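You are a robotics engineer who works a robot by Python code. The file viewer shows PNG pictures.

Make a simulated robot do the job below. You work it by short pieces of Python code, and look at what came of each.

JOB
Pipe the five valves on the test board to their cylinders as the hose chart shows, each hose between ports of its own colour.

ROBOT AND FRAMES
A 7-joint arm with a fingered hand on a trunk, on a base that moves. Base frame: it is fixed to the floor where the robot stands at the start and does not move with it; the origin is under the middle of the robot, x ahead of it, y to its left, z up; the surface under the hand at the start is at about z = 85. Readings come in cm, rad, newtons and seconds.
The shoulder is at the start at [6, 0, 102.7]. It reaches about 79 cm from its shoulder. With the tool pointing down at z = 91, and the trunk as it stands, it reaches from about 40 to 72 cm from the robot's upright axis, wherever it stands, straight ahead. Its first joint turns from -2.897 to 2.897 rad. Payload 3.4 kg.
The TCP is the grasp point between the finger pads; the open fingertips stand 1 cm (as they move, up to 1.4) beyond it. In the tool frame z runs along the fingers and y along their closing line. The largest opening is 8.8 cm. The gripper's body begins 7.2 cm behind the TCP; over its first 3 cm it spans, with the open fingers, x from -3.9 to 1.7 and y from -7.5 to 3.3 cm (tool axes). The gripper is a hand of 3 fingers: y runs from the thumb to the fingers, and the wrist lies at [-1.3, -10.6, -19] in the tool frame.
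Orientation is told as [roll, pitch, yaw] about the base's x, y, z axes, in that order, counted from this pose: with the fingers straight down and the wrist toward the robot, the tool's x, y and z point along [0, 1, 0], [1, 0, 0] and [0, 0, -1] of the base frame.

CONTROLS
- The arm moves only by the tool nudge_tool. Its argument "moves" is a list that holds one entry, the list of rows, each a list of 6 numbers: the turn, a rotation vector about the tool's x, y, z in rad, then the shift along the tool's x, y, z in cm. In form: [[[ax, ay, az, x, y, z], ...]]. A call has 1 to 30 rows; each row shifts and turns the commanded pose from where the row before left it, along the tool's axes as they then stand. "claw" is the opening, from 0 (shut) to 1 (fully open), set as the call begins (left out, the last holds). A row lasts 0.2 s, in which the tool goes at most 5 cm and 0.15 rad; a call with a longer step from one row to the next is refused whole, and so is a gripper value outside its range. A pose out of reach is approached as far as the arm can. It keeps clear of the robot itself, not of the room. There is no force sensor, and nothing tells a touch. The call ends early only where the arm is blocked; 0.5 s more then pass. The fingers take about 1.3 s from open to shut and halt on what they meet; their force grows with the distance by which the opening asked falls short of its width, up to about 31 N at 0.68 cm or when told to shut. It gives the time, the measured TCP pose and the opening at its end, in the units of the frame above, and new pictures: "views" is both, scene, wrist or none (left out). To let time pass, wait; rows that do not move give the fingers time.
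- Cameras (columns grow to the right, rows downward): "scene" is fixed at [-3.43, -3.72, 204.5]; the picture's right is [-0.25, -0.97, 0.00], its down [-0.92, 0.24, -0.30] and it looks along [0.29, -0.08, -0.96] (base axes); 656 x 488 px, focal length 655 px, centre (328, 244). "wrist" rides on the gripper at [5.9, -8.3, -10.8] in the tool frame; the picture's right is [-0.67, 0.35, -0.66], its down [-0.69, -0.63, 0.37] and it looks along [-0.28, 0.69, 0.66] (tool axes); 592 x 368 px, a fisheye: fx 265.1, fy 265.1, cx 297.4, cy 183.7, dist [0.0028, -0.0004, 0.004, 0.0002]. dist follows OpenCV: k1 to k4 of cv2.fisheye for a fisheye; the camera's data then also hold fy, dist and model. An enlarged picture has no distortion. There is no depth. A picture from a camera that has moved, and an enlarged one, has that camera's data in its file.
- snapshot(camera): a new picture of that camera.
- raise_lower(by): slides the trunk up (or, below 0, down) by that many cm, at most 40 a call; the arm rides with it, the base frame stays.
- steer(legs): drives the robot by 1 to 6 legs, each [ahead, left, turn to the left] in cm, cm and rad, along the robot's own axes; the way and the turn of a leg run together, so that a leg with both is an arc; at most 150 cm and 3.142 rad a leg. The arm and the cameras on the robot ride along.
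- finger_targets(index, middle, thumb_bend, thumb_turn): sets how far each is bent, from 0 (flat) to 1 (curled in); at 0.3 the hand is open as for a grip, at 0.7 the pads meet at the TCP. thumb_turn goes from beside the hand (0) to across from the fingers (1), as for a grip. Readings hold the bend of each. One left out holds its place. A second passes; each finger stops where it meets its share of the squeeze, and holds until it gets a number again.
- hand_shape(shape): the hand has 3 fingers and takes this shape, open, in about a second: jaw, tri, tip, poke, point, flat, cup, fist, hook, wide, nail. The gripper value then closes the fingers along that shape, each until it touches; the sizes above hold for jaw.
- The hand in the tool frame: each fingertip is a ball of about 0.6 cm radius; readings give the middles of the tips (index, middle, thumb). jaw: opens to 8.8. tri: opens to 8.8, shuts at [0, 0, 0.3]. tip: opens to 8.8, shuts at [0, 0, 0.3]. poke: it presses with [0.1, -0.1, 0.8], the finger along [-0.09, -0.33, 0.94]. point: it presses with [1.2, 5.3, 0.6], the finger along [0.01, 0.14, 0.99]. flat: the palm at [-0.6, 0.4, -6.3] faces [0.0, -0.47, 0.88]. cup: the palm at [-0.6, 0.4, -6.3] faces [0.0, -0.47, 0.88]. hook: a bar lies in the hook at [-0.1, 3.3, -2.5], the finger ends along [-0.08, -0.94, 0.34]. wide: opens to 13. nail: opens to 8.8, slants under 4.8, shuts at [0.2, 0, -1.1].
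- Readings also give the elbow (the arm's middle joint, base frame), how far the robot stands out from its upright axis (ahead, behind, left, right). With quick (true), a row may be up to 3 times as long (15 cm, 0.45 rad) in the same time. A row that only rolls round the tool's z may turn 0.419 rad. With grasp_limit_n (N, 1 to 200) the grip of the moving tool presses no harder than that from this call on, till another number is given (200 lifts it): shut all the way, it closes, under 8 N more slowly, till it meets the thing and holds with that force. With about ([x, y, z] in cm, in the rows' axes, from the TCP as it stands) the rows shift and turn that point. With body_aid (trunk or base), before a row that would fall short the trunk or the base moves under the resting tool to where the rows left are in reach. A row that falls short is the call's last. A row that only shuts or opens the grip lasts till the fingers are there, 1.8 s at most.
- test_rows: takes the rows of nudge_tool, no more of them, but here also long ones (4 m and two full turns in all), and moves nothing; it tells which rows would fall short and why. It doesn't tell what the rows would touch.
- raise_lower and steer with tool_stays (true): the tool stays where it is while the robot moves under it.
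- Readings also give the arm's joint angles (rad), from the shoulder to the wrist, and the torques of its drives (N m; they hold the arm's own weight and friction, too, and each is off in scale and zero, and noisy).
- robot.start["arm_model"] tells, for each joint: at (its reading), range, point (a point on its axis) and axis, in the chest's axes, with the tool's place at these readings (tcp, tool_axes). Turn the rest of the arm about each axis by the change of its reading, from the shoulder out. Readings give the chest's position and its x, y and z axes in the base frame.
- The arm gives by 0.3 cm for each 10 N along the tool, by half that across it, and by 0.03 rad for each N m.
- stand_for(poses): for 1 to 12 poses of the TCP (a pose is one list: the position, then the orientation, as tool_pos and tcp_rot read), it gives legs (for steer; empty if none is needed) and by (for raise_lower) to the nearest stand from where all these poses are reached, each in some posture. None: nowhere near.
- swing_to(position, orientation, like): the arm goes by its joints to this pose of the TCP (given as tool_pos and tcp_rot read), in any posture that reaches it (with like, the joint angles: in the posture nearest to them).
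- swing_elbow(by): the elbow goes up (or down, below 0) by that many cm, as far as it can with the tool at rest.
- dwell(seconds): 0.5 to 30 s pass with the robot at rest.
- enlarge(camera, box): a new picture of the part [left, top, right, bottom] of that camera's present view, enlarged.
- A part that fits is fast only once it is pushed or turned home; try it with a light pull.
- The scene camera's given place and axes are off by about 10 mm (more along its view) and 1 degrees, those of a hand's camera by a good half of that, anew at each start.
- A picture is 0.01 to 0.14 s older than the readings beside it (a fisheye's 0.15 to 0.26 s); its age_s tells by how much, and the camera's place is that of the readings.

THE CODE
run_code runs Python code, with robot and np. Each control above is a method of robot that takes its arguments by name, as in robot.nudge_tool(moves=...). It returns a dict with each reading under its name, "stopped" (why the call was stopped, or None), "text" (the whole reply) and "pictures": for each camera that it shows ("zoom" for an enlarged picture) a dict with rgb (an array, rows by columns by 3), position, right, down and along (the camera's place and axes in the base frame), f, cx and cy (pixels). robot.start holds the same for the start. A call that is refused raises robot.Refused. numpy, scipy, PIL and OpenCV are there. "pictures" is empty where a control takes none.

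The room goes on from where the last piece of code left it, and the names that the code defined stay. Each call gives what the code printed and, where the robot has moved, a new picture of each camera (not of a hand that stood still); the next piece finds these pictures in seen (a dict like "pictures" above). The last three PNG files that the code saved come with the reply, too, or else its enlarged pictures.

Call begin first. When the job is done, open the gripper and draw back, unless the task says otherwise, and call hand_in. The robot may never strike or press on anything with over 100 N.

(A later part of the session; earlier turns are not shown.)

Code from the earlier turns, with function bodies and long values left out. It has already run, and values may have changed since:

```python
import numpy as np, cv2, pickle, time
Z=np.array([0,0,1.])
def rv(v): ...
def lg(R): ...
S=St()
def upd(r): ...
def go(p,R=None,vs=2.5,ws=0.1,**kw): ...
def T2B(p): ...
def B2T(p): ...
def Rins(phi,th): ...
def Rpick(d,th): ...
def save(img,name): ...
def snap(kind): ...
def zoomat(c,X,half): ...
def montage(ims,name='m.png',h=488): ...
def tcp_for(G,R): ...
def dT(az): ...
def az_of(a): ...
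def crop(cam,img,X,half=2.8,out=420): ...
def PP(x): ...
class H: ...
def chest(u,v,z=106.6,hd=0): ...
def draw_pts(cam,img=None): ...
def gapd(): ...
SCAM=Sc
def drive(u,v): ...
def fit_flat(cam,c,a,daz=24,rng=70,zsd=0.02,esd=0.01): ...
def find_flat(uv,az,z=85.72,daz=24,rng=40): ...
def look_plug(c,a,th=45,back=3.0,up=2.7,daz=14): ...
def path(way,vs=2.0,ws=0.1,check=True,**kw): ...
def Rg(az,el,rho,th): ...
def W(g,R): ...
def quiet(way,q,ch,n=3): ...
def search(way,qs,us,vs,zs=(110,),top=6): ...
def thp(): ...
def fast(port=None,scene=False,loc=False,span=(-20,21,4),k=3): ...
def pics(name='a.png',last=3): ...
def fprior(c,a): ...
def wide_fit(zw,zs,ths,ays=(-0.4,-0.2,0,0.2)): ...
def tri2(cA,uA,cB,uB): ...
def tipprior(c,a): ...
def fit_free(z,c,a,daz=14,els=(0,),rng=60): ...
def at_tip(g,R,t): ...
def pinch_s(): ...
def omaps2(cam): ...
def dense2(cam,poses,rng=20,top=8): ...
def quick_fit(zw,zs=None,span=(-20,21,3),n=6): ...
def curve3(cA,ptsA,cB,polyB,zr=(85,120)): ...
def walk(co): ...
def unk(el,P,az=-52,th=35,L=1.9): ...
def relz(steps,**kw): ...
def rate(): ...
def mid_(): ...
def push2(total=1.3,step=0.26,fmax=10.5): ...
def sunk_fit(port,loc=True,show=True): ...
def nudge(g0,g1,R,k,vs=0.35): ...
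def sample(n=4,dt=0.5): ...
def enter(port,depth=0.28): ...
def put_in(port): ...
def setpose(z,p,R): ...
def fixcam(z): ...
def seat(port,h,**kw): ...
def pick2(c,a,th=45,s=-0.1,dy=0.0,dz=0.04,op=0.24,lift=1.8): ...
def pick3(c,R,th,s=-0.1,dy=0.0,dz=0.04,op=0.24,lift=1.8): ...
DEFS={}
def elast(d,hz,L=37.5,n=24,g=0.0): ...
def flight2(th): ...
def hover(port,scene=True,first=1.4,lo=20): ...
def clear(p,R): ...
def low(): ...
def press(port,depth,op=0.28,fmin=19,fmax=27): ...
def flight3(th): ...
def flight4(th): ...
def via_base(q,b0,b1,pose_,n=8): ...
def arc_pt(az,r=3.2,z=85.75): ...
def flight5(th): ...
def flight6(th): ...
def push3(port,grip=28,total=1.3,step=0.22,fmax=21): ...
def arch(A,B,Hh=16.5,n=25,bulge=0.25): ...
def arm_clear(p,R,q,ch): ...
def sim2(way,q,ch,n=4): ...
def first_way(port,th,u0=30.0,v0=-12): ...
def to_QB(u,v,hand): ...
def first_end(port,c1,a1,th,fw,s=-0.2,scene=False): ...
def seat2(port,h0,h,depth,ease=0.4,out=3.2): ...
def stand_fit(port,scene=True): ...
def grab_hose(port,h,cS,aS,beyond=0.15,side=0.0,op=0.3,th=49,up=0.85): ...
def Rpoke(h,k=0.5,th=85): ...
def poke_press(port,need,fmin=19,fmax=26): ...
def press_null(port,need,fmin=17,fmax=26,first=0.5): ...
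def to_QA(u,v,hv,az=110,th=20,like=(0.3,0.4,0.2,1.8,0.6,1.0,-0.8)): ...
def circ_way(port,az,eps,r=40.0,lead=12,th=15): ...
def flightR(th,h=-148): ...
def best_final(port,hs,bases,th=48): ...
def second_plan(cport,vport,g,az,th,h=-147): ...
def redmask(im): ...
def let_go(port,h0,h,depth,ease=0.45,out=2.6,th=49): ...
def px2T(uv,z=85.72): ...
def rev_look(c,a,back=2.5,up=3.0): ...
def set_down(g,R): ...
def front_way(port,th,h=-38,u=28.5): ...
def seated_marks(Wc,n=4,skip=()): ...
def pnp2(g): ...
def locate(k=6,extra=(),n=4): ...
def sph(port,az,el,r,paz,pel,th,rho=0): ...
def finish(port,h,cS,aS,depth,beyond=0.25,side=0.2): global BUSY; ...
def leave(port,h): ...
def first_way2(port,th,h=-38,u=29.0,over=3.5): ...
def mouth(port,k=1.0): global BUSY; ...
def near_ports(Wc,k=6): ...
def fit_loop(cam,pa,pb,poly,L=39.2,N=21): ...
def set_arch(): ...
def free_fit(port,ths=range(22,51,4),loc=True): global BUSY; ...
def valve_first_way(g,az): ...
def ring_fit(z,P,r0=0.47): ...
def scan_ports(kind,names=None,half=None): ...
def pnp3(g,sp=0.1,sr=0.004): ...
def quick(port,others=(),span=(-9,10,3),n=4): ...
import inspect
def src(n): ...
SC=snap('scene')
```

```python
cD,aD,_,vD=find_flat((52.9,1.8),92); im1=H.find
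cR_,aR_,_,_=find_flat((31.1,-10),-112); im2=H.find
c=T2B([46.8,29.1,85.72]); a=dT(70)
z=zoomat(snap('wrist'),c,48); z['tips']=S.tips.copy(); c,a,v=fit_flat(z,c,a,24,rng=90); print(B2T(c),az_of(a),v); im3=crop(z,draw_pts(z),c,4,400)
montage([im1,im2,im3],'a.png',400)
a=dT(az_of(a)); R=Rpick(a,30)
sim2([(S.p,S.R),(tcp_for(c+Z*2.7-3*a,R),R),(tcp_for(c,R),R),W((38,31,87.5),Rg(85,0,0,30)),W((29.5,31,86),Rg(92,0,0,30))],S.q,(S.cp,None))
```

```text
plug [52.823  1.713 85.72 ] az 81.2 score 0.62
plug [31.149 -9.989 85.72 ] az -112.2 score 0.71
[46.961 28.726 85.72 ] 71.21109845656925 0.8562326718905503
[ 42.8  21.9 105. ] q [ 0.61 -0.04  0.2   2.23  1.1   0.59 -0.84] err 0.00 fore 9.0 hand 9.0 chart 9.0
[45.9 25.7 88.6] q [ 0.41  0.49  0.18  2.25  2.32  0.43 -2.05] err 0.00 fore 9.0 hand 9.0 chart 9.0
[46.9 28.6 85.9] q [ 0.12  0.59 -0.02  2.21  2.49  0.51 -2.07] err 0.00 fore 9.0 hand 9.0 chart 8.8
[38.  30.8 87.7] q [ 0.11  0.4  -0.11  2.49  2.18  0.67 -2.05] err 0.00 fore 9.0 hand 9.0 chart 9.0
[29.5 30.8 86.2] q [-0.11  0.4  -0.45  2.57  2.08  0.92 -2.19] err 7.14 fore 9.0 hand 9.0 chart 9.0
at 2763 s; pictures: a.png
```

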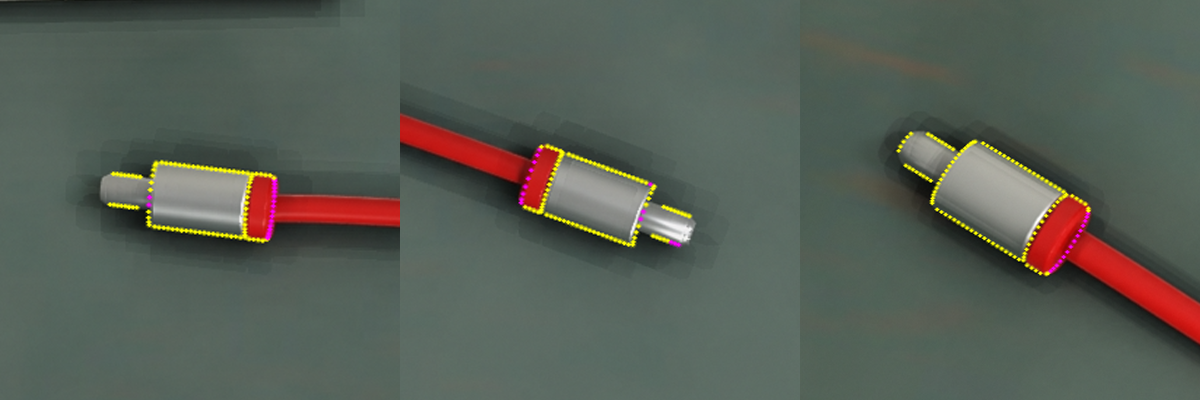

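```python
drive(-11,27)
sim2([(S.p,S.R),(tcp_for(c+Z*2.7-3*a,R),R),(tcp_for(c,R),R),W((38,31,87.5),Rg(80,0,0,30)),W((30,31,86),Rg(90,0,0,30))],S.q,(S.cp,None))
c,a,v=look_plug(c,a,th=30); save(H.look,'a.png')
```

```text
[ 35.   21.9 105. ] q [ 0.61 -0.04  0.19  2.23  1.1   0.59 -0.83] err 0.00 fore 9.0 hand 9.0 chart 9.0
[45.9 25.7 88.6] q [ 0.41  0.66  0.25  1.92  2.12  0.27 -1.83] err 0.00 fore 9.0 hand 9.0 chart 9.0
[46.9 28.6 85.9] q [ 0.14  0.74  0.04  1.88  2.29  0.35 -1.85] err 0.00 fore 9.0 hand 9.0 chart 8.8
[38.  30.8 87.7] q [ 0.06  0.52 -0.07  2.23  2.22  0.53 -1.91] err 0.00 fore 9.0 hand 9.0 chart 9.0
[30.  30.8 86.2] q [ 0.08  0.48 -0.17  2.44  2.09  0.74 -2.05] err 0.00 fore 9.0 hand 9.0 chart 9.0
wrist fit [47.065 28.745 85.723] az 71.1 score 0.65 shift [0.105 0.019 0.003]
at 2768 s; pictures: scene, wrist, a.png
```

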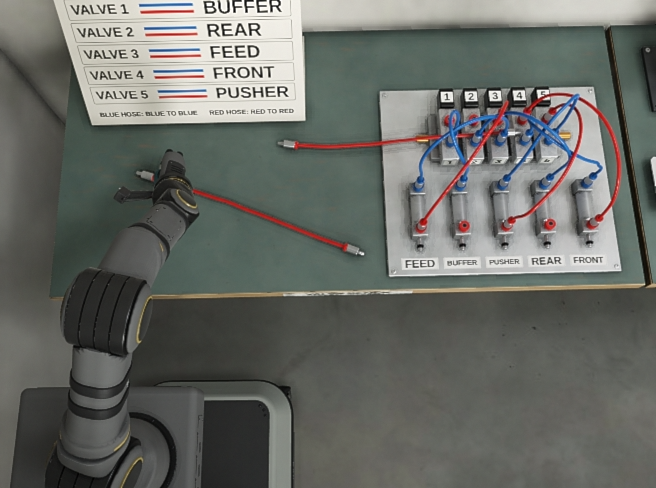

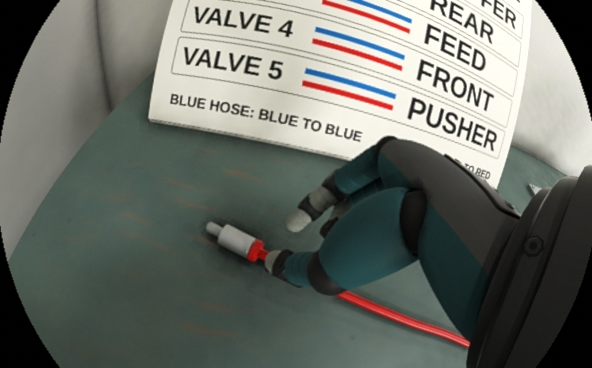

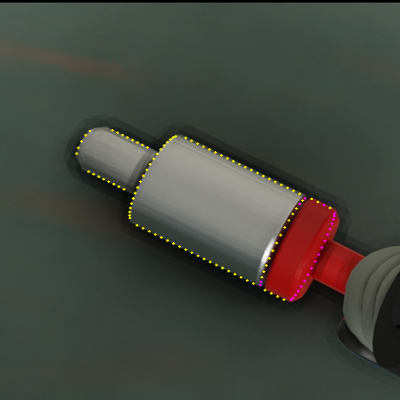

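```python
ok=pick2(c,a,th=30,dz=0.0)
if ok:
    path([W((39,31.3,87.5),Rg(80,0,0,30)),W((29.8,32,87.3),Rg(90,0,0,30))],vs=1.5)
    set_down((29.8,32.3),Rg(90,0,0,30))
print(ok)
```

```text
pick err [-0.06 -0.19  0.09] tip gaps 2.20 2.16 2.07 mid [ 0.085 -0.29   0.31 ]
True
at 2782 s; pictures: scene, wrist
```

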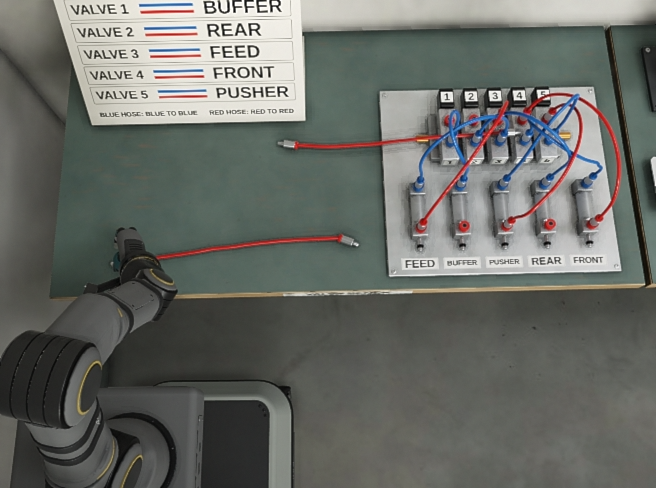

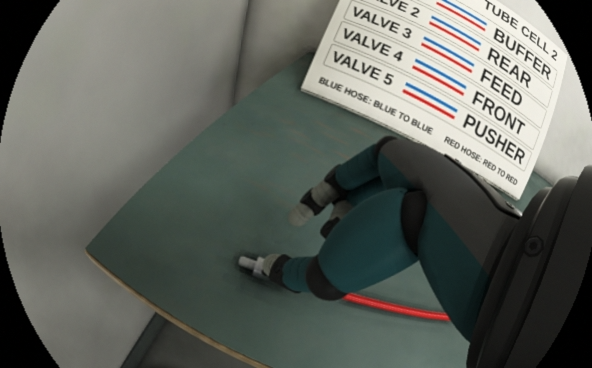

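```python
go(S.p+Z*8,S.R,vs=2.0)
R=Rpick(aD,30)
way=[(tcp_for(cD+Z*12-3*aD,R),R),(tcp_for(cD+Z*2.7-3*aD,R),R),(tcp_for(cD,R),R),W((52.3,2,90),Rg(84,0,0,30)),W((51,10,91),Rg(92,0,0,30)),W((48,17,91),Rg(98,0,0,30))]
for b in ((0,4),(-3,4),(0,10)):
    print(b); sim2(way,S.q,chest(b[0],b[1],110))
```

```text
(0, 4)
[52.3 -1.4 97.9] q [ 0.41  0.36  0.02  1.98  1.29  0.58 -1.12] err 0.00 fore 9.0 hand 9.0 chart 5.9
[52.3 -1.4 88.6] q [ 0.49  0.62  0.1   1.97  1.65  0.52 -1.59] err 0.00 fore 7.4 hand 7.0 chart 3.9
[52.8  1.5 85.9] q [ 0.45  0.7   0.15  1.98  1.86  0.47 -1.78] err 0.00 fore 8.0 hand 7.7 chart 2.5
[52.3  1.8 90.2] q [ 0.47  0.57  0.16  2.01  1.61  0.48 -1.54] err 0.00 fore 9.0 hand 9.0 chart 3.9
[51.   9.8 91.2] q [ 0.38  0.51  0.25  2.07  1.64  0.43 -1.56] err 0.00 fore 9.0 hand 9.0 chart 5.2
[48.  16.8 91.2] q [ 0.29  0.47  0.34  2.17  1.82  0.38 -1.71] err 0.00 fore 9.0 hand 9.0 chart 8.0
(-3, 4)
[52.3 -1.4 97.9] q [ 0.38  0.45  0.02  1.85  1.23  0.57 -1.03] err 0.00 fore 9.0 hand 9.0 chart 5.9
[52.3 -1.4 88.6] q [ 0.48  0.69  0.13  1.84  1.55  0.48 -1.46] err 0.00 fore 7.4 hand 7.0 chart 3.9
[52.8  1.5 85.9] q [ 0.47  0.77  0.2   1.84  1.74  0.41 -1.65] err 0.00 fore 8.0 hand 7.7 chart 2.5
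[52.3  1.8 90.2] q [ 0.47  0.64  0.2   1.88  1.49  0.45 -1.41] err 0.00 fore 9.0 hand 9.0 chart 3.9
[51.   9.8 91.2] q [ 0.39  0.59  0.29  1.94  1.5   0.4  -1.42] err 0.00 fore 9.0 hand 9.0 chart 5.2
[48.  16.8 91.2] q [ 0.33  0.55  0.4   2.04  1.65  0.33 -1.56] err 0.00 fore 9.0 hand 9.0 chart 8.0
(0, 10)
[52.3 -1.4 97.9] q [ 0.49  0.45 -0.05  1.86  1.21  0.71 -1.12] err 0.00 fore 9.0 hand 9.0 chart 5.9
[52.3 -1.4 88.6] q [ 0.57  0.69  0.04  1.85  1.46  0.62 -1.47] err 0.00 fore 7.4 hand 7.0 chart 3.9
[52.8  1.5 85.9] q [ 0.56  0.75  0.11  1.87  1.6   0.54 -1.62] err 0.00 fore 8.0 hand 7.7 chart 2.5
[52.3  1.8 90.2] q [ 0.55  0.62  0.1   1.9   1.42  0.59 -1.44] err 0.00 fore 9.0 hand 9.0 chart 3.9
[51.   9.8 91.2] q [ 0.48  0.54  0.19  2.01  1.44  0.54 -1.47] err 0.00 fore 9.0 hand 9.0 chart 5.2
[48.  16.8 91.2] q [ 0.43  0.47  0.3   2.15  1.57  0.48 -1.6 ] err 0.00 fore 9.0 hand 9.0 chart 8.0
at 2784 s; pictures: scene, wrist
```

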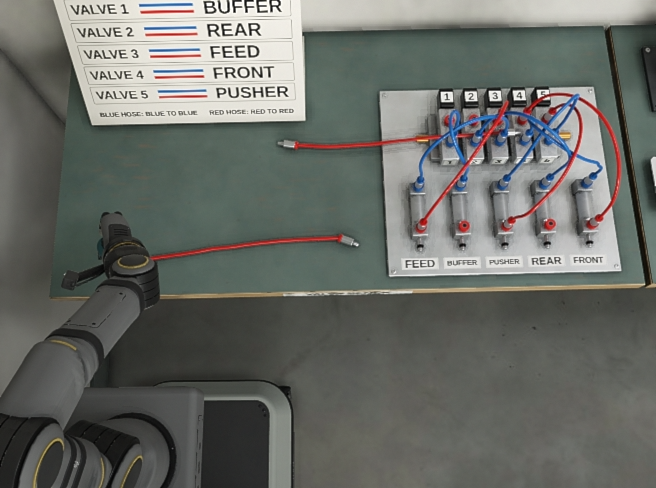

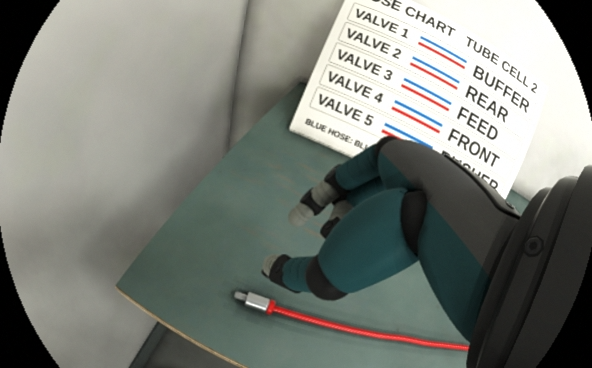

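```python
zs=zoomat(SCAM,T2B([52,-34,92]),55); imv=zs['rgb']
drive(-2,10)
R=Rpick(aD,30)
path([(tcp_for(cD+Z*12-3*aD,R),R)],vs=2.5)
c,a,v=look_plug(cD,aD,th=30); montage([H.look,imv],'a.png',600)
```

```text
wrist fit [52.834  1.415 85.715] az 81.5 score 0.79 shift [ 0.011 -0.298 -0.005]
at 2789 s; pictures: scene, wrist, a.png
```

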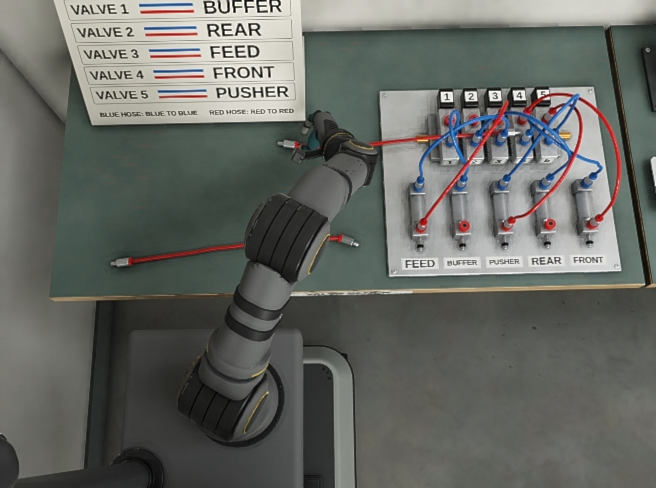

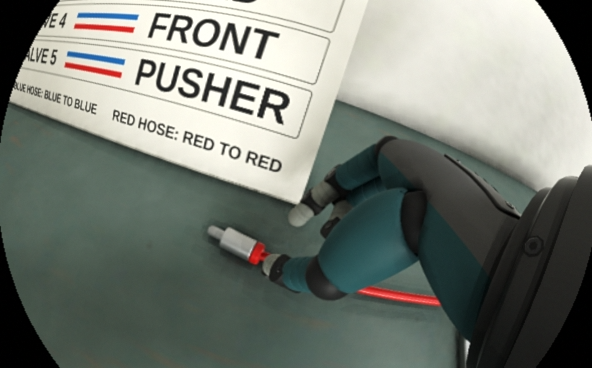

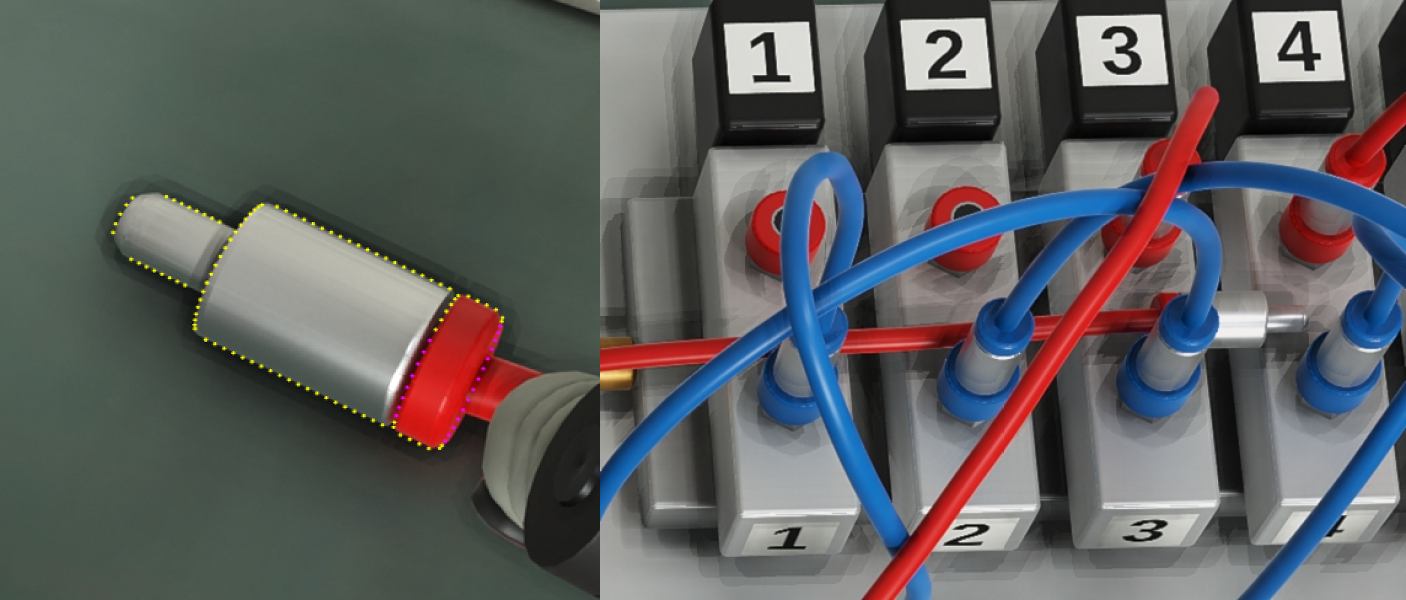

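```python
ok=pick2(c,a,th=30,dz=0.0)
if ok:
    path([W((52.5,1.0,92),Rg(86,8,0,30)),W((52.3,4,96),Rg(90,10,0,30)),W((52.2,9,97),Rg(90,10,0,30))],vs=1.0)
    print(gapd()); save(zoomat(SCAM,T2B([52,-30,92]),70)['rgb'],'a.png')
```

```text
go err [ 0.16  0.21 -0.44] 0.004304249293848456
pick err [-0.01 -0.02  0.11] tip gaps 2.28 2.29 2.15 mid [ 0.13  -0.41   0.275]
2.1626835182245228
at 2799 s; pictures: scene, wrist, a.png
```

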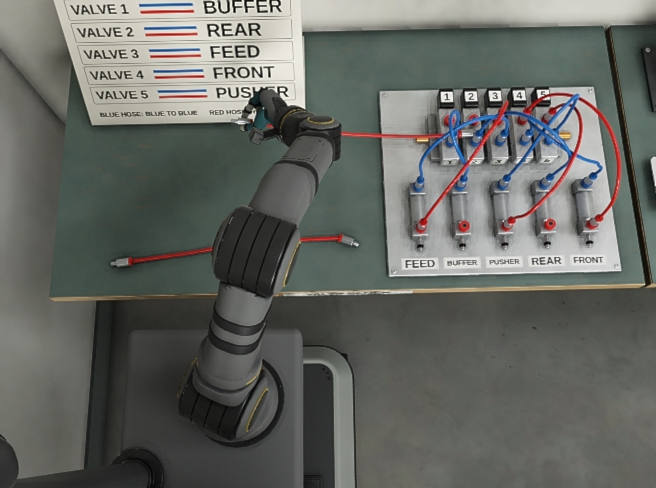

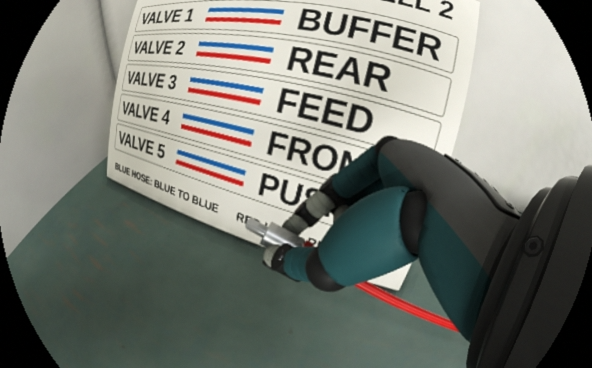

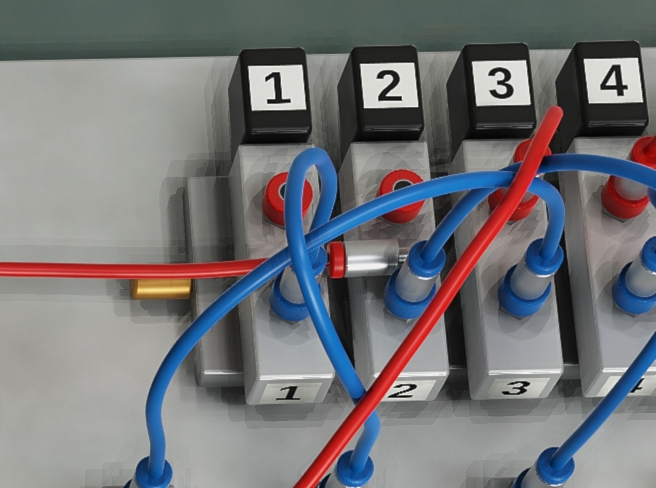

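```python
path([W((51.8,14,97),Rg(91,8,0,30)),W((50,19,94),Rg(95,2,0,30))],vs=1.0)
print(gapd()); save(zoomat(SCAM,T2B([52,-24,90]),70)['rgb'],'a.png')
```

```text
2.2113118278524175
at 2802 s; pictures: scene, wrist, a.png
```

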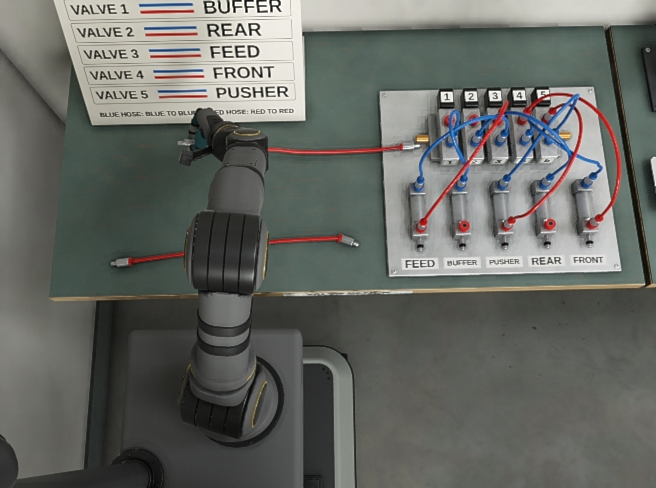

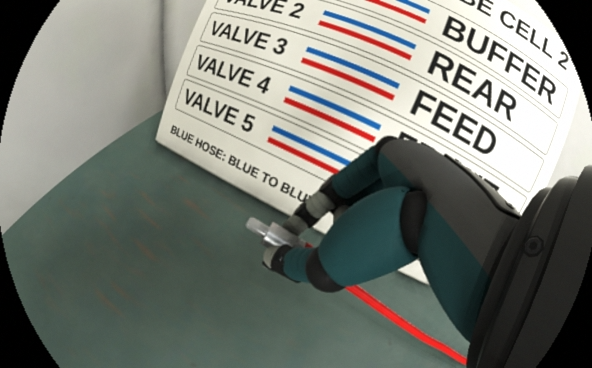

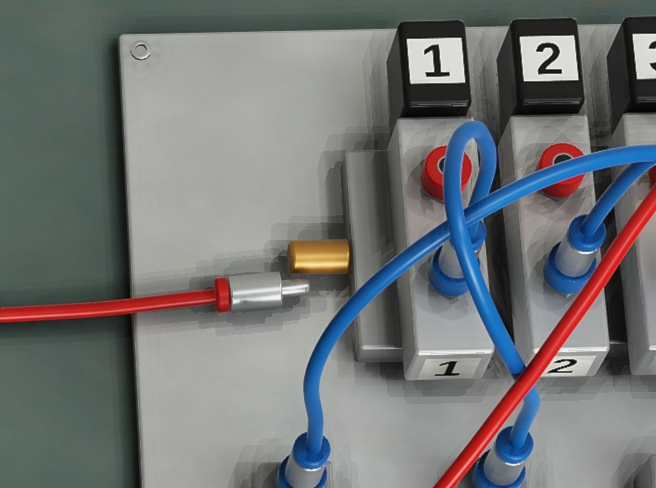

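```python
way=[W((43,19.5,89.5),Rg(102,0,0,30)),W((37,20.5,88),Rg(110,0,0,30)),W((35.5,26,87.5),Rg(108,0,0,30)),W((35.3,31.0,87.3),Rg(105,0,0,30))]
sim2([(S.p,S.R)]+way,S.q,(S.cp,None))
path(way[:1],vs=1.3)
drive(-8,12); print(B2T(S.p),gapd())
way2=[W((36.5,25.5,88),Rg(108,0,0,30)),W((35.3,31.0,87.3),Rg(105,0,0,30))]
sim2([(S.p,S.R)]+way2,S.q,(S.cp,None))
```

```text
[50.1 18.8 94.1] q [ 0.29  0.47  0.25  2.02  1.47  0.45 -1.32] err 0.00 fore 9.0 hand 9.0 chart 6.6
[43.  19.3 89.7] q [ 0.36  0.46  0.29  2.25  1.71  0.5  -1.77] err 0.00 fore 9.0 hand 9.0 chart 9.0
[37.1 20.3 88.2] q [ 0.39  0.43  0.29  2.4   1.72  0.59 -1.96] err 0.00 fore 9.0 hand 9.0 chart 9.0
[35.6 25.8 87.7] q [ 0.22  0.42  0.33  2.48  2.14  0.54 -2.17] err 0.00 fore 9.0 hand 9.0 chart 9.0
[35.3 30.8 87.5] q [-0.12  0.42  0.22  2.46  2.49  0.54 -2.26] err 0.01 fore 9.0 hand 9.0 chart 9.0
[37.017 21.413 89.76 ] 2.2433234274174554
[37.  21.4 89.8] q [ 0.34  0.46  0.27  2.25  1.71  0.52 -1.78] err 0.00 fore 9.0 hand 9.0 chart 9.0
[36.6 25.3 88.2] q [ 0.28  0.54  0.31  2.21  1.75  0.49 -1.84] err 0.00 fore 9.0 hand 9.0 chart 9.0
[35.3 30.8 87.5] q [ 0.07  0.53  0.29  2.26  2.19  0.45 -2.09] err 0.00 fore 9.0 hand 9.0 chart 9.0
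at 2806 s; pictures: scene, wrist
```

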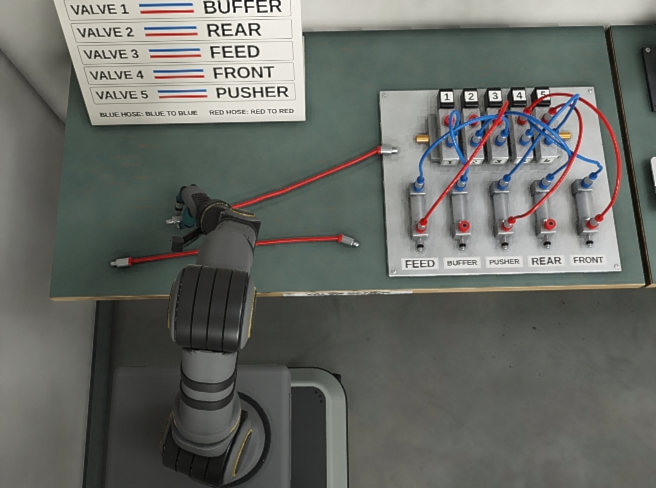

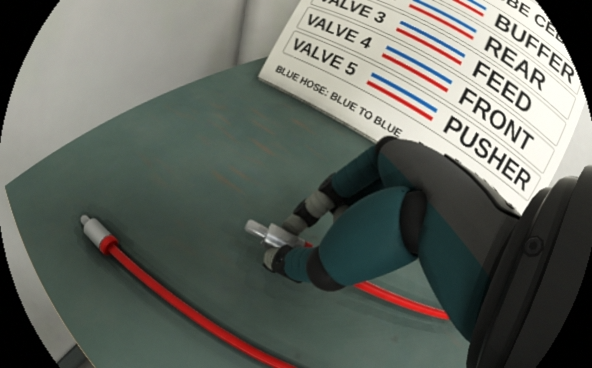

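```python
path(way2,vs=1.0); print(gapd())
c,a,_,v=find_flat((47.5,-9),-85,rng=60,daz=30); save(H.find,'a.png')
```

```text
2.2434125790857102
plug [45.363 -7.039 85.72 ] az -78.1 score 0.12
at 2809 s; pictures: scene, wrist, a.png
```

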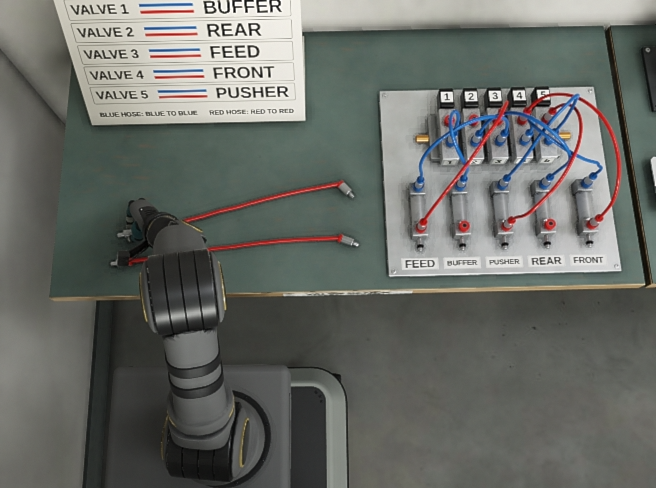

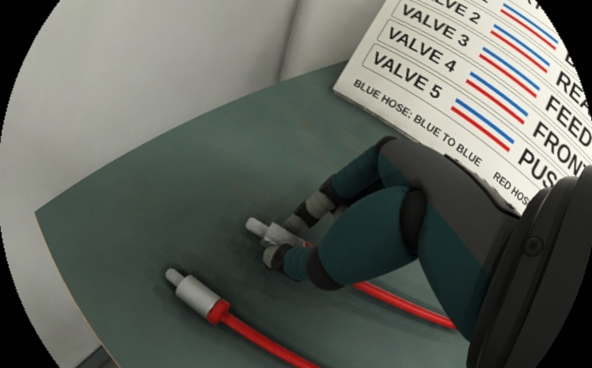

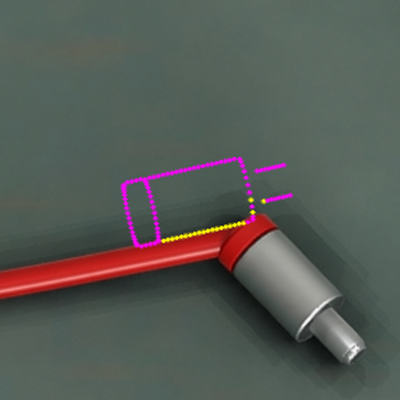

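```python
path([W((35.0,34.2,87.3),Rg(103,0,0,30))],vs=1.0); print(gapd())
save(zoomat(SCAM,T2B([43,-6,86]),45)['rgb'],'a.png')
```

```text
2.2434125790857102
at 2810 s; pictures: scene, wrist, a.png
```

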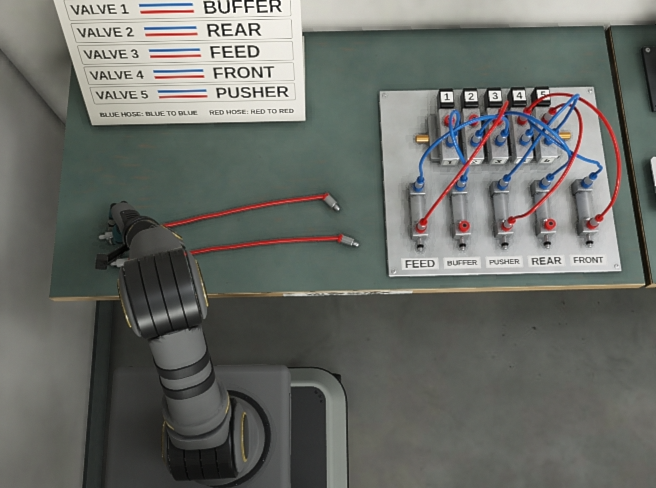

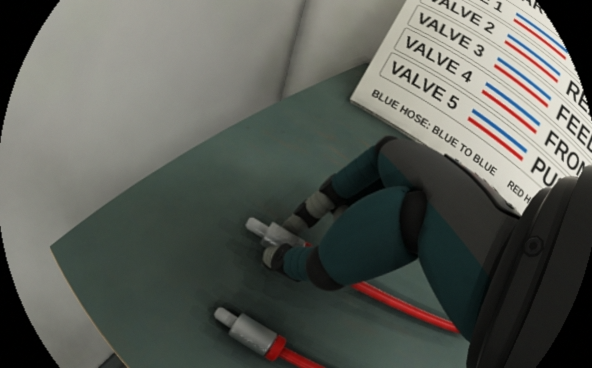

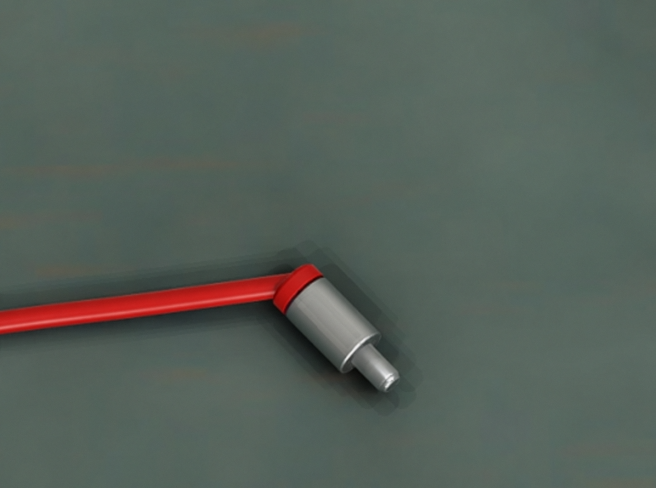

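```python
set_down((35.0,34.2),Rg(103,0,0,30))
go(S.p+Z*8,S.R,vs=2.0)
uv=px2T((332,203)); print(uv)
c,a,_,v=find_flat(uv,-142,rng=50,daz=24); save(H.find,'a.png')
Rr=Rg(az_of(a)+180,0,0,0); g=B2T(c)
way=[W((g[0],g[1],100),Rr),W((g[0],g[1],85.8),Rr),W((42,-7,87.5),Rg(70,0,0,0)),W((43,-9,87.5),Rg(100,0,0,0))]
for b in ((-8,-4),(-8,4)):
    print(b); sim2(way,S.q,chest(b[0],b[1],110))
```

```text
[40.5  -6.34]
plug [40.894 -6.347 85.72 ] az -138.9 score 0.77
(-8, -4)
[ 40.9  -6.4 100.3] q [ 0.36  0.21  0.54  2.02 -0.97  0.81  1.66] err 0.00 fore 9.0 hand 9.0 chart 9.0
[40.9 -6.4 86.1] q [ 0.19  0.59  0.35  2.06 -1.5   0.69  2.24] err 0.00 fore 9.0 hand 9.0 chart 9.0
[42.  -7.  87.8] q [ 0.32  0.49  0.32  2.14 -1.9   0.33  2.08] err 0.00 fore 9.0 hand 9.0 chart 9.0
[43.  -9.  87.8] q [ 0.75  0.6   0.58  2.05 -2.32  0.01  1.79] err 0.00 fore 9.0 hand 7.2 chart 9.0
(-8, 4)
[ 40.9  -6.4 100.3] q [ 0.76  0.23  0.73  2.03 -1.03  0.7   1.51] err 0.00 fore 9.0 hand 9.0 chart 9.0
[40.9 -6.4 86.1] q [ 0.54  0.62  0.49  2.07 -1.69  0.65  2.16] err 0.00 fore 9.0 hand 9.0 chart 9.0
[42.  -7.  87.8] q [ 0.71  0.55  0.5   2.09 -2.    0.27  1.92] err 0.00 fore 9.0 hand 9.0 chart 9.0
[43.  -9.  87.8] q [ 0.78  0.62  0.39  1.93 -2.15 -0.2   1.51] err 0.00 fore 9.0 hand 7.2 chart 9.0
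at 2816 s; pictures: scene, wrist, a.png
```

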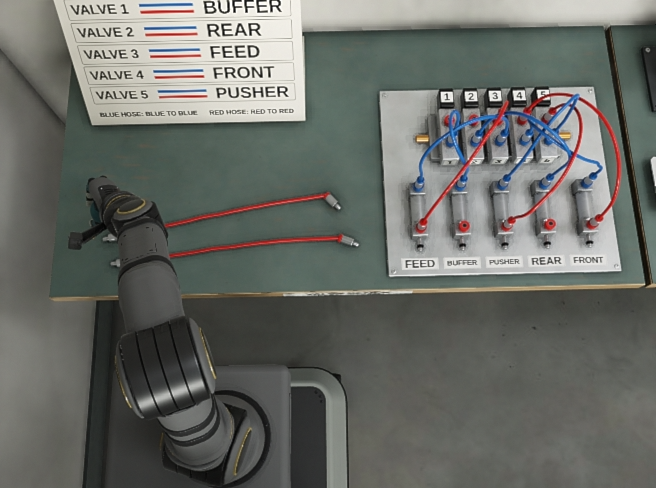

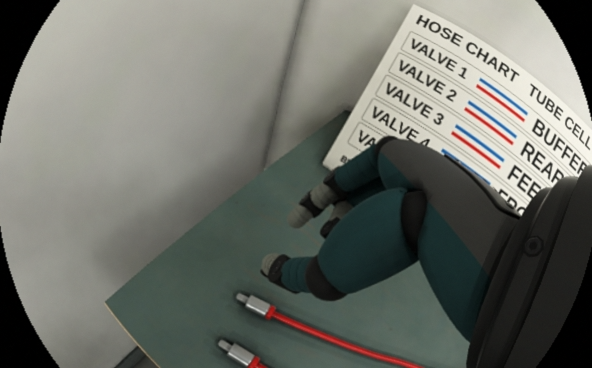

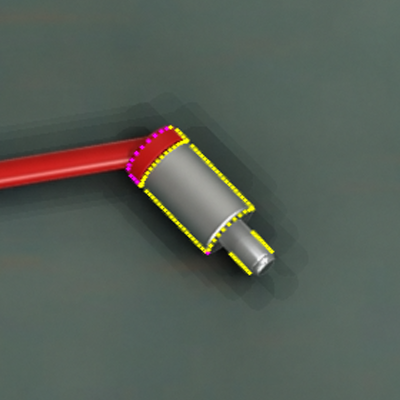

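```python
for th in (0,15):
  way=[(S.p,S.R),W((38,5,100),Rg(70,0,0,th)),W((g[0],g[1],100),Rg(41,0,0,th)),W((g[0],g[1],85.8),Rg(41,0,0,th)),W((42,-7,87.5),Rg(70,0,0,th)),W((43,-9,87.5),Rg(100,0,0,th))]
  for b in ((-4,-2),(-14,0),(-4,10)):
    print(th,b); sim2(way[1:],S.q,chest(b[0],b[1],110))
```

```text
0 (-4, -2)
[ 38.    5.  100.3] q [ 1.06 -0.42  1.29  2.35  0.04  0.38  0.63] err 0.00 fore 9.0 hand 9.0 chart 9.0
[ 40.9  -6.4 100.3] q [ 1.65 -0.52  1.57  2.2   0.07  0.5   0.84] err 0.00 fore 9.0 hand 9.0 chart 9.0
[40.9 -6.4 86.1] q [ 2.13 -0.77  2.17  2.24  0.28  0.11  0.88] err 0.00 fore 9.0 hand 9.0 chart 9.0
[42.  -7.  87.8] q [ 2.6  -0.46  2.5   2.3  -0.28 -0.16  0.68] err 0.01 fore 9.0 hand 9.0 chart 9.0
[43.  -9.  87.8] q [ 2.49 -0.79  2.09  2.19 -1.2  -0.82  1.22] err 0.02 fore 9.0 hand 7.2 chart 9.0
0 (-14, 0)
[ 38.    5.  100.3] q [-0.48  0.23 -0.3   1.97 -0.62  0.46  1.05] err 0.00 fore 9.0 hand 9.0 chart 9.0
[ 40.9  -6.4 100.3] q [-0.38  0.41 -0.43  1.76 -0.54  0.65  1.25] err 0.00 fore 9.0 hand 9.0 chart 9.0
[40.9 -6.4 86.1] q [-0.45  0.78 -0.51  1.79 -0.6   0.31  1.54] err 0.00 fore 9.0 hand 9.0 chart 9.0
[42.  -7.  87.8] q [-0.08  0.64 -0.23  1.86 -0.81  0.05  1.08] err 0.00 fore 9.0 hand 9.0 chart 9.0
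[43.  -9.  87.8] q [ 0.94  0.91  0.83  1.72 -1.03  0.27  0.25] err 0.00 fore 9.0 hand 7.2 chart 9.0
0 (-4, 10)
[ 38.    5.  100.3] q [ 1.04 -0.25  0.88  2.41  0.17  0.26  0.09] err 0.01 fore 9.0 hand 9.0 chart 9.0
[ 40.9  -6.4 100.3] q [ 2.18 -0.32  1.79  2.15 -0.06  0.36  0.61] err 0.00 fore 9.0 hand 9.0 chart 9.0
[40.9 -6.4 86.1] q [ 2.74 -0.64  2.42  2.19  0.21 -0.06  0.52] err 0.01 fore 9.0 hand 9.0 chart 9.0
[42.  -7.  87.8] q [ 2.69 -0.76  2.14  2.17 -1.14 -0.56  1.45] err 0.02 fore 9.0 hand 9.0 chart 9.0
[43.  -9.  87.8] q [ 2.8  -1.1   1.96  1.95 -1.21 -1.19  1.23] err 0.01 fore 9.0 hand 7.2 chart 9.0
15 (-4, -2)
[ 38.    4.9 100.3] q [ 0.88 -0.35  1.01  2.47  0.76  0.23 -0.05] err 0.00 fore 9.0 hand 9.0 chart 9.0
[ 40.8  -6.4 100.3] q [ 1.52 -0.52  1.37  2.36  0.69  0.3   0.33] err 0.00 fore 9.0 hand 9.0 chart 9.0
[40.8 -6.4 86.1] q [ 2.52 -0.52  2.51  2.39  0.41 -0.27  0.66] err 0.01 fore 9.0 hand 9.0 chart 9.0
[42.  -7.1 87.8] q [ 2.55 -0.59  2.27  2.34 -0.92 -0.56  1.42] err 0.03 fore 9.0 hand 9.0 chart 9.0
[43.  -9.1 87.8] q [ 2.6  -1.    2.02  2.07 -1.22 -1.22  1.42] err 0.02 fore 4.8 hand 4.0 chart 9.0
15 (-14, 0)
[ 38.    4.9 100.3] q [-0.35  0.17 -0.28  2.09 -0.1   0.2   0.62] err 0.02 fore 9.0 hand 9.0 chart 9.0
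[ 40.8  -6.4 100.3] q [-0.53  0.34 -0.67  1.94 -0.29  0.32  1.15] err 0.00 fore 9.0 hand 9.0 chart 9.0
[40.8 -6.4 86.1] q [-0.48  0.75 -0.62  1.96 -0.19 -0.05  1.27] err 0.00 fore 9.0 hand 9.0 chart 9.0
[42.  -7.1 87.8] q [ 0.4   0.64  0.18  1.89 -0.9  -0.08  1.07] err 0.00 fore 9.0 hand 9.0 chart 9.0
[43.  -9.1 87.8] q [ 1.19  1.32  1.22  1.59 -1.06  0.56  0.05] err 0.00 fore 4.8 hand 4.0 chart 9.0
15 (-4, 10)
[ 38.    4.9 100.3] q [ 0.72 -0.17  0.41  2.45  0.97  0.29 -0.72] err 0.01 fore 9.0 hand 9.0 chart 9.0
[ 40.8  -6.4 100.3] q [ 1.22  0.04  0.8   2.26 -0.47  0.19  0.94] err 0.00 fore 9.0 hand 9.0 chart 9.0
[40.8 -6.4 86.1] q [ 1.15  0.63  0.74  2.28 -2.4   0.48  2.62] err 0.02 fore 9.0 hand 9.0 chart 9.0
[42.  -7.1 87.8] q [ 1.38  0.71  0.84  2.12 -2.32  0.05  1.93] err 0.01 fore 9.0 hand 9.0 chart 9.0
[43.  -9.1 87.8] q [ 1.    0.73  0.36  1.77 -2.35 -0.6   1.65] err 0.00 fore 4.8 hand 4.0 chart 9.0
at 2816 s; pictures: none, as the robot has not moved
```

```python
th=42
Rp=Rpick(a,th)
carry=[W((43.5,-12,89),Rg(-85,-2,0,th)),W((48.5,-17,93.5),Rg(-62,-5,5,th)),W((53.5,-24.5,97.5),Rg(-56,-10,20,th)),W((55.8,-32,99),Rg(-52,-18,55,th)),W((55.5,-33.5,98),Rg(-56,-52,86,th)),W((54.3,-33.3,95.5),Rins(-150,th))]
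way=[(tcp_for(c+Z*12,Rg(-100,0,0,th)),Rg(-100,0,0,th)),(tcp_for(c+Z*2.7-3*a,Rp),Rp),(tcp_for(c,Rp),Rp),W((42,-8,88),Rg(-110,0,0,th))]+carry
for b in ((1.8,2),(1.8,-4),(1.8,8)):
    print(b); sim2(way,[0.05,0.6,0.2,1.6,2.5,-1.65,0.8],chest(b[0],b[1],110))
print(robot.start['arm_model'])
```

```text
(1.8, 2)
[40.9 -6.1 97.9] q [ 0.18  0.73  0.35  1.53  2.61 -1.83  0.74] err 0.00 fore 9.0 hand 9.0 chart 5.2
[43.3 -4.2 88.6] q [ 0.37  1.26  0.54  0.99  2.78 -1.94  1.24] err 0.00 fore 9.0 hand 9.0 chart -2.7
[41.1 -6.2 85.9] q [ 0.56  1.33  0.76  1.12  2.56 -1.89  1.33] err 0.00 fore 9.0 hand 9.0 chart -0.2
[42.1 -7.8 88.2] q [ 0.49  1.2   0.76  1.31  2.31 -1.91  1.04] err 0.00 fore 9.0 hand 9.0 chart 0.1
[ 43.5 -11.8  89.2] q [ 0.5   1.02  0.68  1.56  2.11 -1.74  0.72] err 0.00 fore 9.0 hand 9.0 chart 4.2
[ 48.4 -16.8  93.7] q [ 0.5   0.87  0.6   1.58  1.92 -1.64  0.24] err 0.00 fore 9.0 hand 5.3 chart 5.2
[ 53.4 -24.3  97.7] q [ 0.4   1.    0.41  1.16  1.8  -1.7  -0.32] err 0.00 fore 9.0 hand 3.2 chart 1.8
[ 55.8 -31.8  99.2] q [ 0.28  1.27  0.09  0.82  1.55 -1.66 -0.92] err 0.00 fore 9.0 hand 2.1 chart 4.6
[ 55.6 -33.3  98.2] q [ 0.29  1.13  0.03  1.06  1.5  -1.39 -1.55] err 0.00 fore 9.0 hand 3.6 chart 6.6
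[ 54.5 -33.2  95.7] q [ 0.45  1.23  0.28  0.67  1.84 -1.4  -2.39] err 0.00 fore 7.6 hand 3.5 chart 9.0
(1.8, -4)
[40.9 -6.1 97.9] q [ 0.1   0.78  0.43  1.48  2.67 -1.89  0.87] err 0.00 fore 9.0 hand 9.0 chart 5.2
[43.3 -4.2 88.6] q [ 0.31  1.28  0.65  1.01  2.79 -1.92  1.39] err 0.00 fore 9.0 hand 9.0 chart -2.7
[41.1 -6.2 85.9] q [ 0.5   1.37  0.87  1.16  2.57 -1.87  1.49] err 0.00 fore 7.5 hand 9.0 chart -0.2
[42.1 -7.8 88.2] q [ 0.41  1.26  0.86  1.29  2.34 -1.95  1.19] err 0.00 fore 8.5 hand 9.0 chart 0.1
[ 43.5 -11.8  89.2] q [ 0.41  1.07  0.76  1.53  2.16 -1.81  0.84] err 0.00 fore 9.0 hand 9.0 chart 4.2
[ 48.4 -16.8  93.7] q [ 0.4   0.89  0.65  1.58  1.98 -1.72  0.34] err 0.00 fore 9.0 hand 5.3 chart 5.2
[ 53.4 -24.3  97.7] q [ 0.3   0.98  0.43  1.21  1.87 -1.78 -0.24] err 0.00 fore 9.0 hand 3.2 chart 1.8
[ 55.8 -31.8  99.2] q [ 0.17  1.2   0.08  0.94  1.63 -1.75 -0.85] err 0.00 fore 9.0 hand 2.1 chart 4.6
[ 55.6 -33.3  98.2] q [ 0.17  1.07  0.01  1.17  1.58 -1.48 -1.5 ] err 0.00 fore 9.0 hand 3.6 chart 6.6
[ 54.5 -33.2  95.7] q [ 0.36  1.1   0.23  0.9   1.9  -1.43 -2.24] err 0.00 fore 6.7 hand 3.5 chart 9.0
(1.8, 8)
[40.9 -6.1 97.9] q [ 0.26  0.72  0.27  1.54  2.54 -1.78  0.61] err 0.00 fore 9.0 hand 9.0 chart 5.2
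[43.3 -4.2 88.6] q [ 0.42  1.28  0.45  0.9   2.74 -1.99  1.09] err 0.00 fore 9.0 hand 9.0 chart -2.7
[41.1 -6.2 85.9] q [ 0.59  1.33  0.66  1.02  2.53 -1.93  1.16] err 0.00 fore 9.0 hand 9.0 chart -0.2
[42.1 -7.8 88.2] q [ 0.55  1.17  0.66  1.28  2.27 -1.88  0.89] err 0.00 fore 9.0 hand 9.0 chart 0.1
[ 43.5 -11.8  89.2] q [ 0.57  0.99  0.6   1.54  2.06 -1.68  0.59] err 0.00 fore 9.0 hand 9.0 chart 4.2
[ 48.4 -16.8  93.7] q [ 0.58  0.87  0.54  1.54  1.87 -1.55  0.14] err 0.00 fore 9.0 hand 5.3 chart 5.2
[ 53.4 -24.3  97.7] q [ 0.48  1.06  0.38  1.05  1.75 -1.63 -0.43] err 0.00 fore 9.0 hand 3.2 chart 1.8
[ 55.8 -31.8  99.2] q [ 0.37  1.41  0.1   0.55  1.49 -1.57 -1.05] err 0.00 fore 9.0 hand 2.1 chart 4.6
[ 55.6 -33.3  98.2] q [ 0.41  1.23  0.06  0.87  1.44 -1.31 -1.64] err 0.00 fore 9.0 hand 3.6 chart 6.6
[ 54.5 -33.2  95.7] q [ 0.56  1.35  0.44  0.48  1.67 -1.36 -2.52] err 1.29 fore 8.4 hand 3.5 chart 9.0
{'at': [0.13614, -0.37263, -0.21991, 2.00085, 0.17645, 0.90391, -0.43319], 'range': [[-2.86234, 2.86234], [-1.46608, 2.05949], [-2.56563, 2.56563], [0.03491, 2.56563], [-2.86234, 2.86234], [-2.00713, 2.00713], [-3.00197, 3.00197]], 'point': [[6.06, -0.04, -15.32], [6.07, -0.04, 0.03], [3.26, 0.34, 7.31], [-0.32, 0.07, 25.5], [9.17, -3.53, 28.25], [29.06, -10.49, 26.86], [33.27, -10.48, 21.27]], 'axis': [[-0.0007, 0.0004, -1.0], [0.1357, 0.9907, 0.0003], [-0.3601, 0.049, 0.9316], [0.3338, 0.9393, 0.0796], [0.942, -0.3292, -0.066], [0.3349, 0.9076, 0.253], [0.6011, 0.001, -0.7992]], 'slides': [False, False, False, False, False, False, False], 'tcp': [39.63, -9.2, 7.87], 'tool_axes': [[-0.0006, 1.0, 0.0008], [1.0, 0.0006, -0.001], [-0.001, 0.0008, -1.0]]}
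at 2816 s; pictures: none, as the robot has not moved
```

```python
def sim3(way,q,ch):
    p,R=way[0]; q=np.array(q,float); m6=9; em=0; f=9; ck=9
    for p1,R1 in way:
        w=lg(R.T@R1)
        for t in np.linspace(0,1,6)[1:]:
            q,e,fo,ha=arm_clear(p+(p1-p)*t,R@rv(w*t),q,ch); m6=min(m6,abs(q[5])); em=max(em,e); f=min(f,fo,ha)
        ck=min(ck,clear(p1,R1)); p,R=p1,R1
    return round(m6,2),round(em,2),round(f,1),round(ck,1),np.round(q,2)
for th in (0,-20):
  for zc in (110,100):
    for b in ((-8,12),(-8,4),(-12,-2)):
        way=[W((38,b[1]+5,98),Rg(90,0,0,30)),W((40,0,98),Rg(70,0,0,th)),W((g[0],g[1],95),Rg(41,0,0,th)),W((g[0],g[1],85.8),Rg(41,0,0,th)),W((42,-7,87.5),Rg(70,0,0,th)),W((43,-9,87.5),Rg(100,0,0,th))]
        print(th,zc,b,sim3(way,S.q,chest(b[0],b[1],zc)))
```

```text
0 110 (-8, 12) (np.float64(0.01), np.float64(0.0), np.float64(7.2), 9, array([ 1.44,  1.14,  1.13,  1.73, -1.06,  0.46, -0.16]))
0 110 (-8, 4) (np.float64(0.07), np.float64(0.0), np.float64(7.2), 9, array([-0.34,  0.84, -0.91,  1.93, -1.35, -0.83,  1.28]))
0 110 (-12, -2) (np.float64(0.0), np.float64(0.0), np.float64(7.2), 9, array([ 0.83,  0.77,  0.69,  1.84, -0.89,  0.14,  0.25]))
0 100 (-8, 12) (np.float64(0.28), np.float64(0.0), np.float64(7.2), 9, array([ 1.46,  0.84,  1.17,  1.71, -0.57,  0.56, -0.41]))
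0 100 (-8, 4) (np.float64(0.3), np.float64(0.0), np.float64(7.2), 9, array([ 1.44,  0.76,  1.26,  1.91, -0.79,  0.47, -0.04]))
0 100 (-12, -2) (np.float64(0.3), np.float64(0.0), np.float64(7.2), 9, array([ 1.04,  0.6 ,  0.96,  1.82, -0.54,  0.38, -0.04]))
-20 110 (-8, 12) (np.float64(0.11), np.float64(0.02), 9, 9, array([-0.4 ,  0.99, -1.06,  1.94, -1.08, -0.75,  0.96]))
-20 110 (-8, 4) (np.float64(0.21), np.float64(0.01), 9, 9, array([ 0.59,  0.55,  0.34,  2.08, -2.63,  0.21,  1.95]))
-20 110 (-12, -2) (np.float64(0.03), np.float64(0.0), 9, 9, array([-0.42,  0.69, -0.59,  1.95, -0.87, -0.19,  0.7 ]))
-20 100 (-8, 12) (np.float64(0.24), np.float64(0.0), 9, 9, array([ 1.28,  0.52,  0.93,  1.93, -0.92,  0.25, -0.03]))
-20 100 (-8, 4) (np.float64(0.23), np.float64(0.0), 9, 9, array([ 1.04,  0.35,  0.84,  2.07, -1.14,  0.23,  0.43]))
-20 100 (-12, -2) (np.float64(0.26), np.float64(0.0), 9, 9, array([ 0.44,  0.36,  0.39,  1.94, -1.01,  0.26,  0.5 ]))
at 2816 s; pictures: none, as the robot has not moved
```

```python
path([W((37,22,109),Rg(90,0,0,20))],vs=2.5)
upd(robot.raise_lower(by=-10)); drive(-10,2); print(B2T(S.p),B2T(S.cp))
way=[W((40,2,97),Rg(70,0,0,0)),W((g[0]-1,g[1]-1,94),Rg(41,0,0,0))]
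sim2([(S.p,S.R)]+way,S.q,(S.cp,None)); path(way,vs=2.0)
c,a,v=rev_look(c,a); print(S.q)
```

```text
[34.875 11.896 99.13 ] [ -9.968   2.097 100.   ]
[34.9 11.9 99.1] q [ 0.53 -0.22  0.56  2.18  0.71  0.57 -0.32] err 0.00 fore 9.0 hand 9.0 chart 9.0
[40.   2.  97.3] q [ 0.93  0.03  1.03  1.98 -0.51  0.6   0.77] err 0.00 fore 9.0 hand 9.0 chart 9.0
[39.9 -7.4 94.3] q [ 0.84  0.21  0.87  1.93 -0.92  0.81  1.39] err 0.00 fore 9.0 hand 9.0 chart 9.0
wrist fit [40.883 -6.432 85.723] az -138.5 score 0.74 shift [-0.011 -0.084  0.003]
[ 0.759  0.284  0.759  2.032 -1.108  0.712  1.581]
at 2825 s; pictures: scene, wrist, a.png
```

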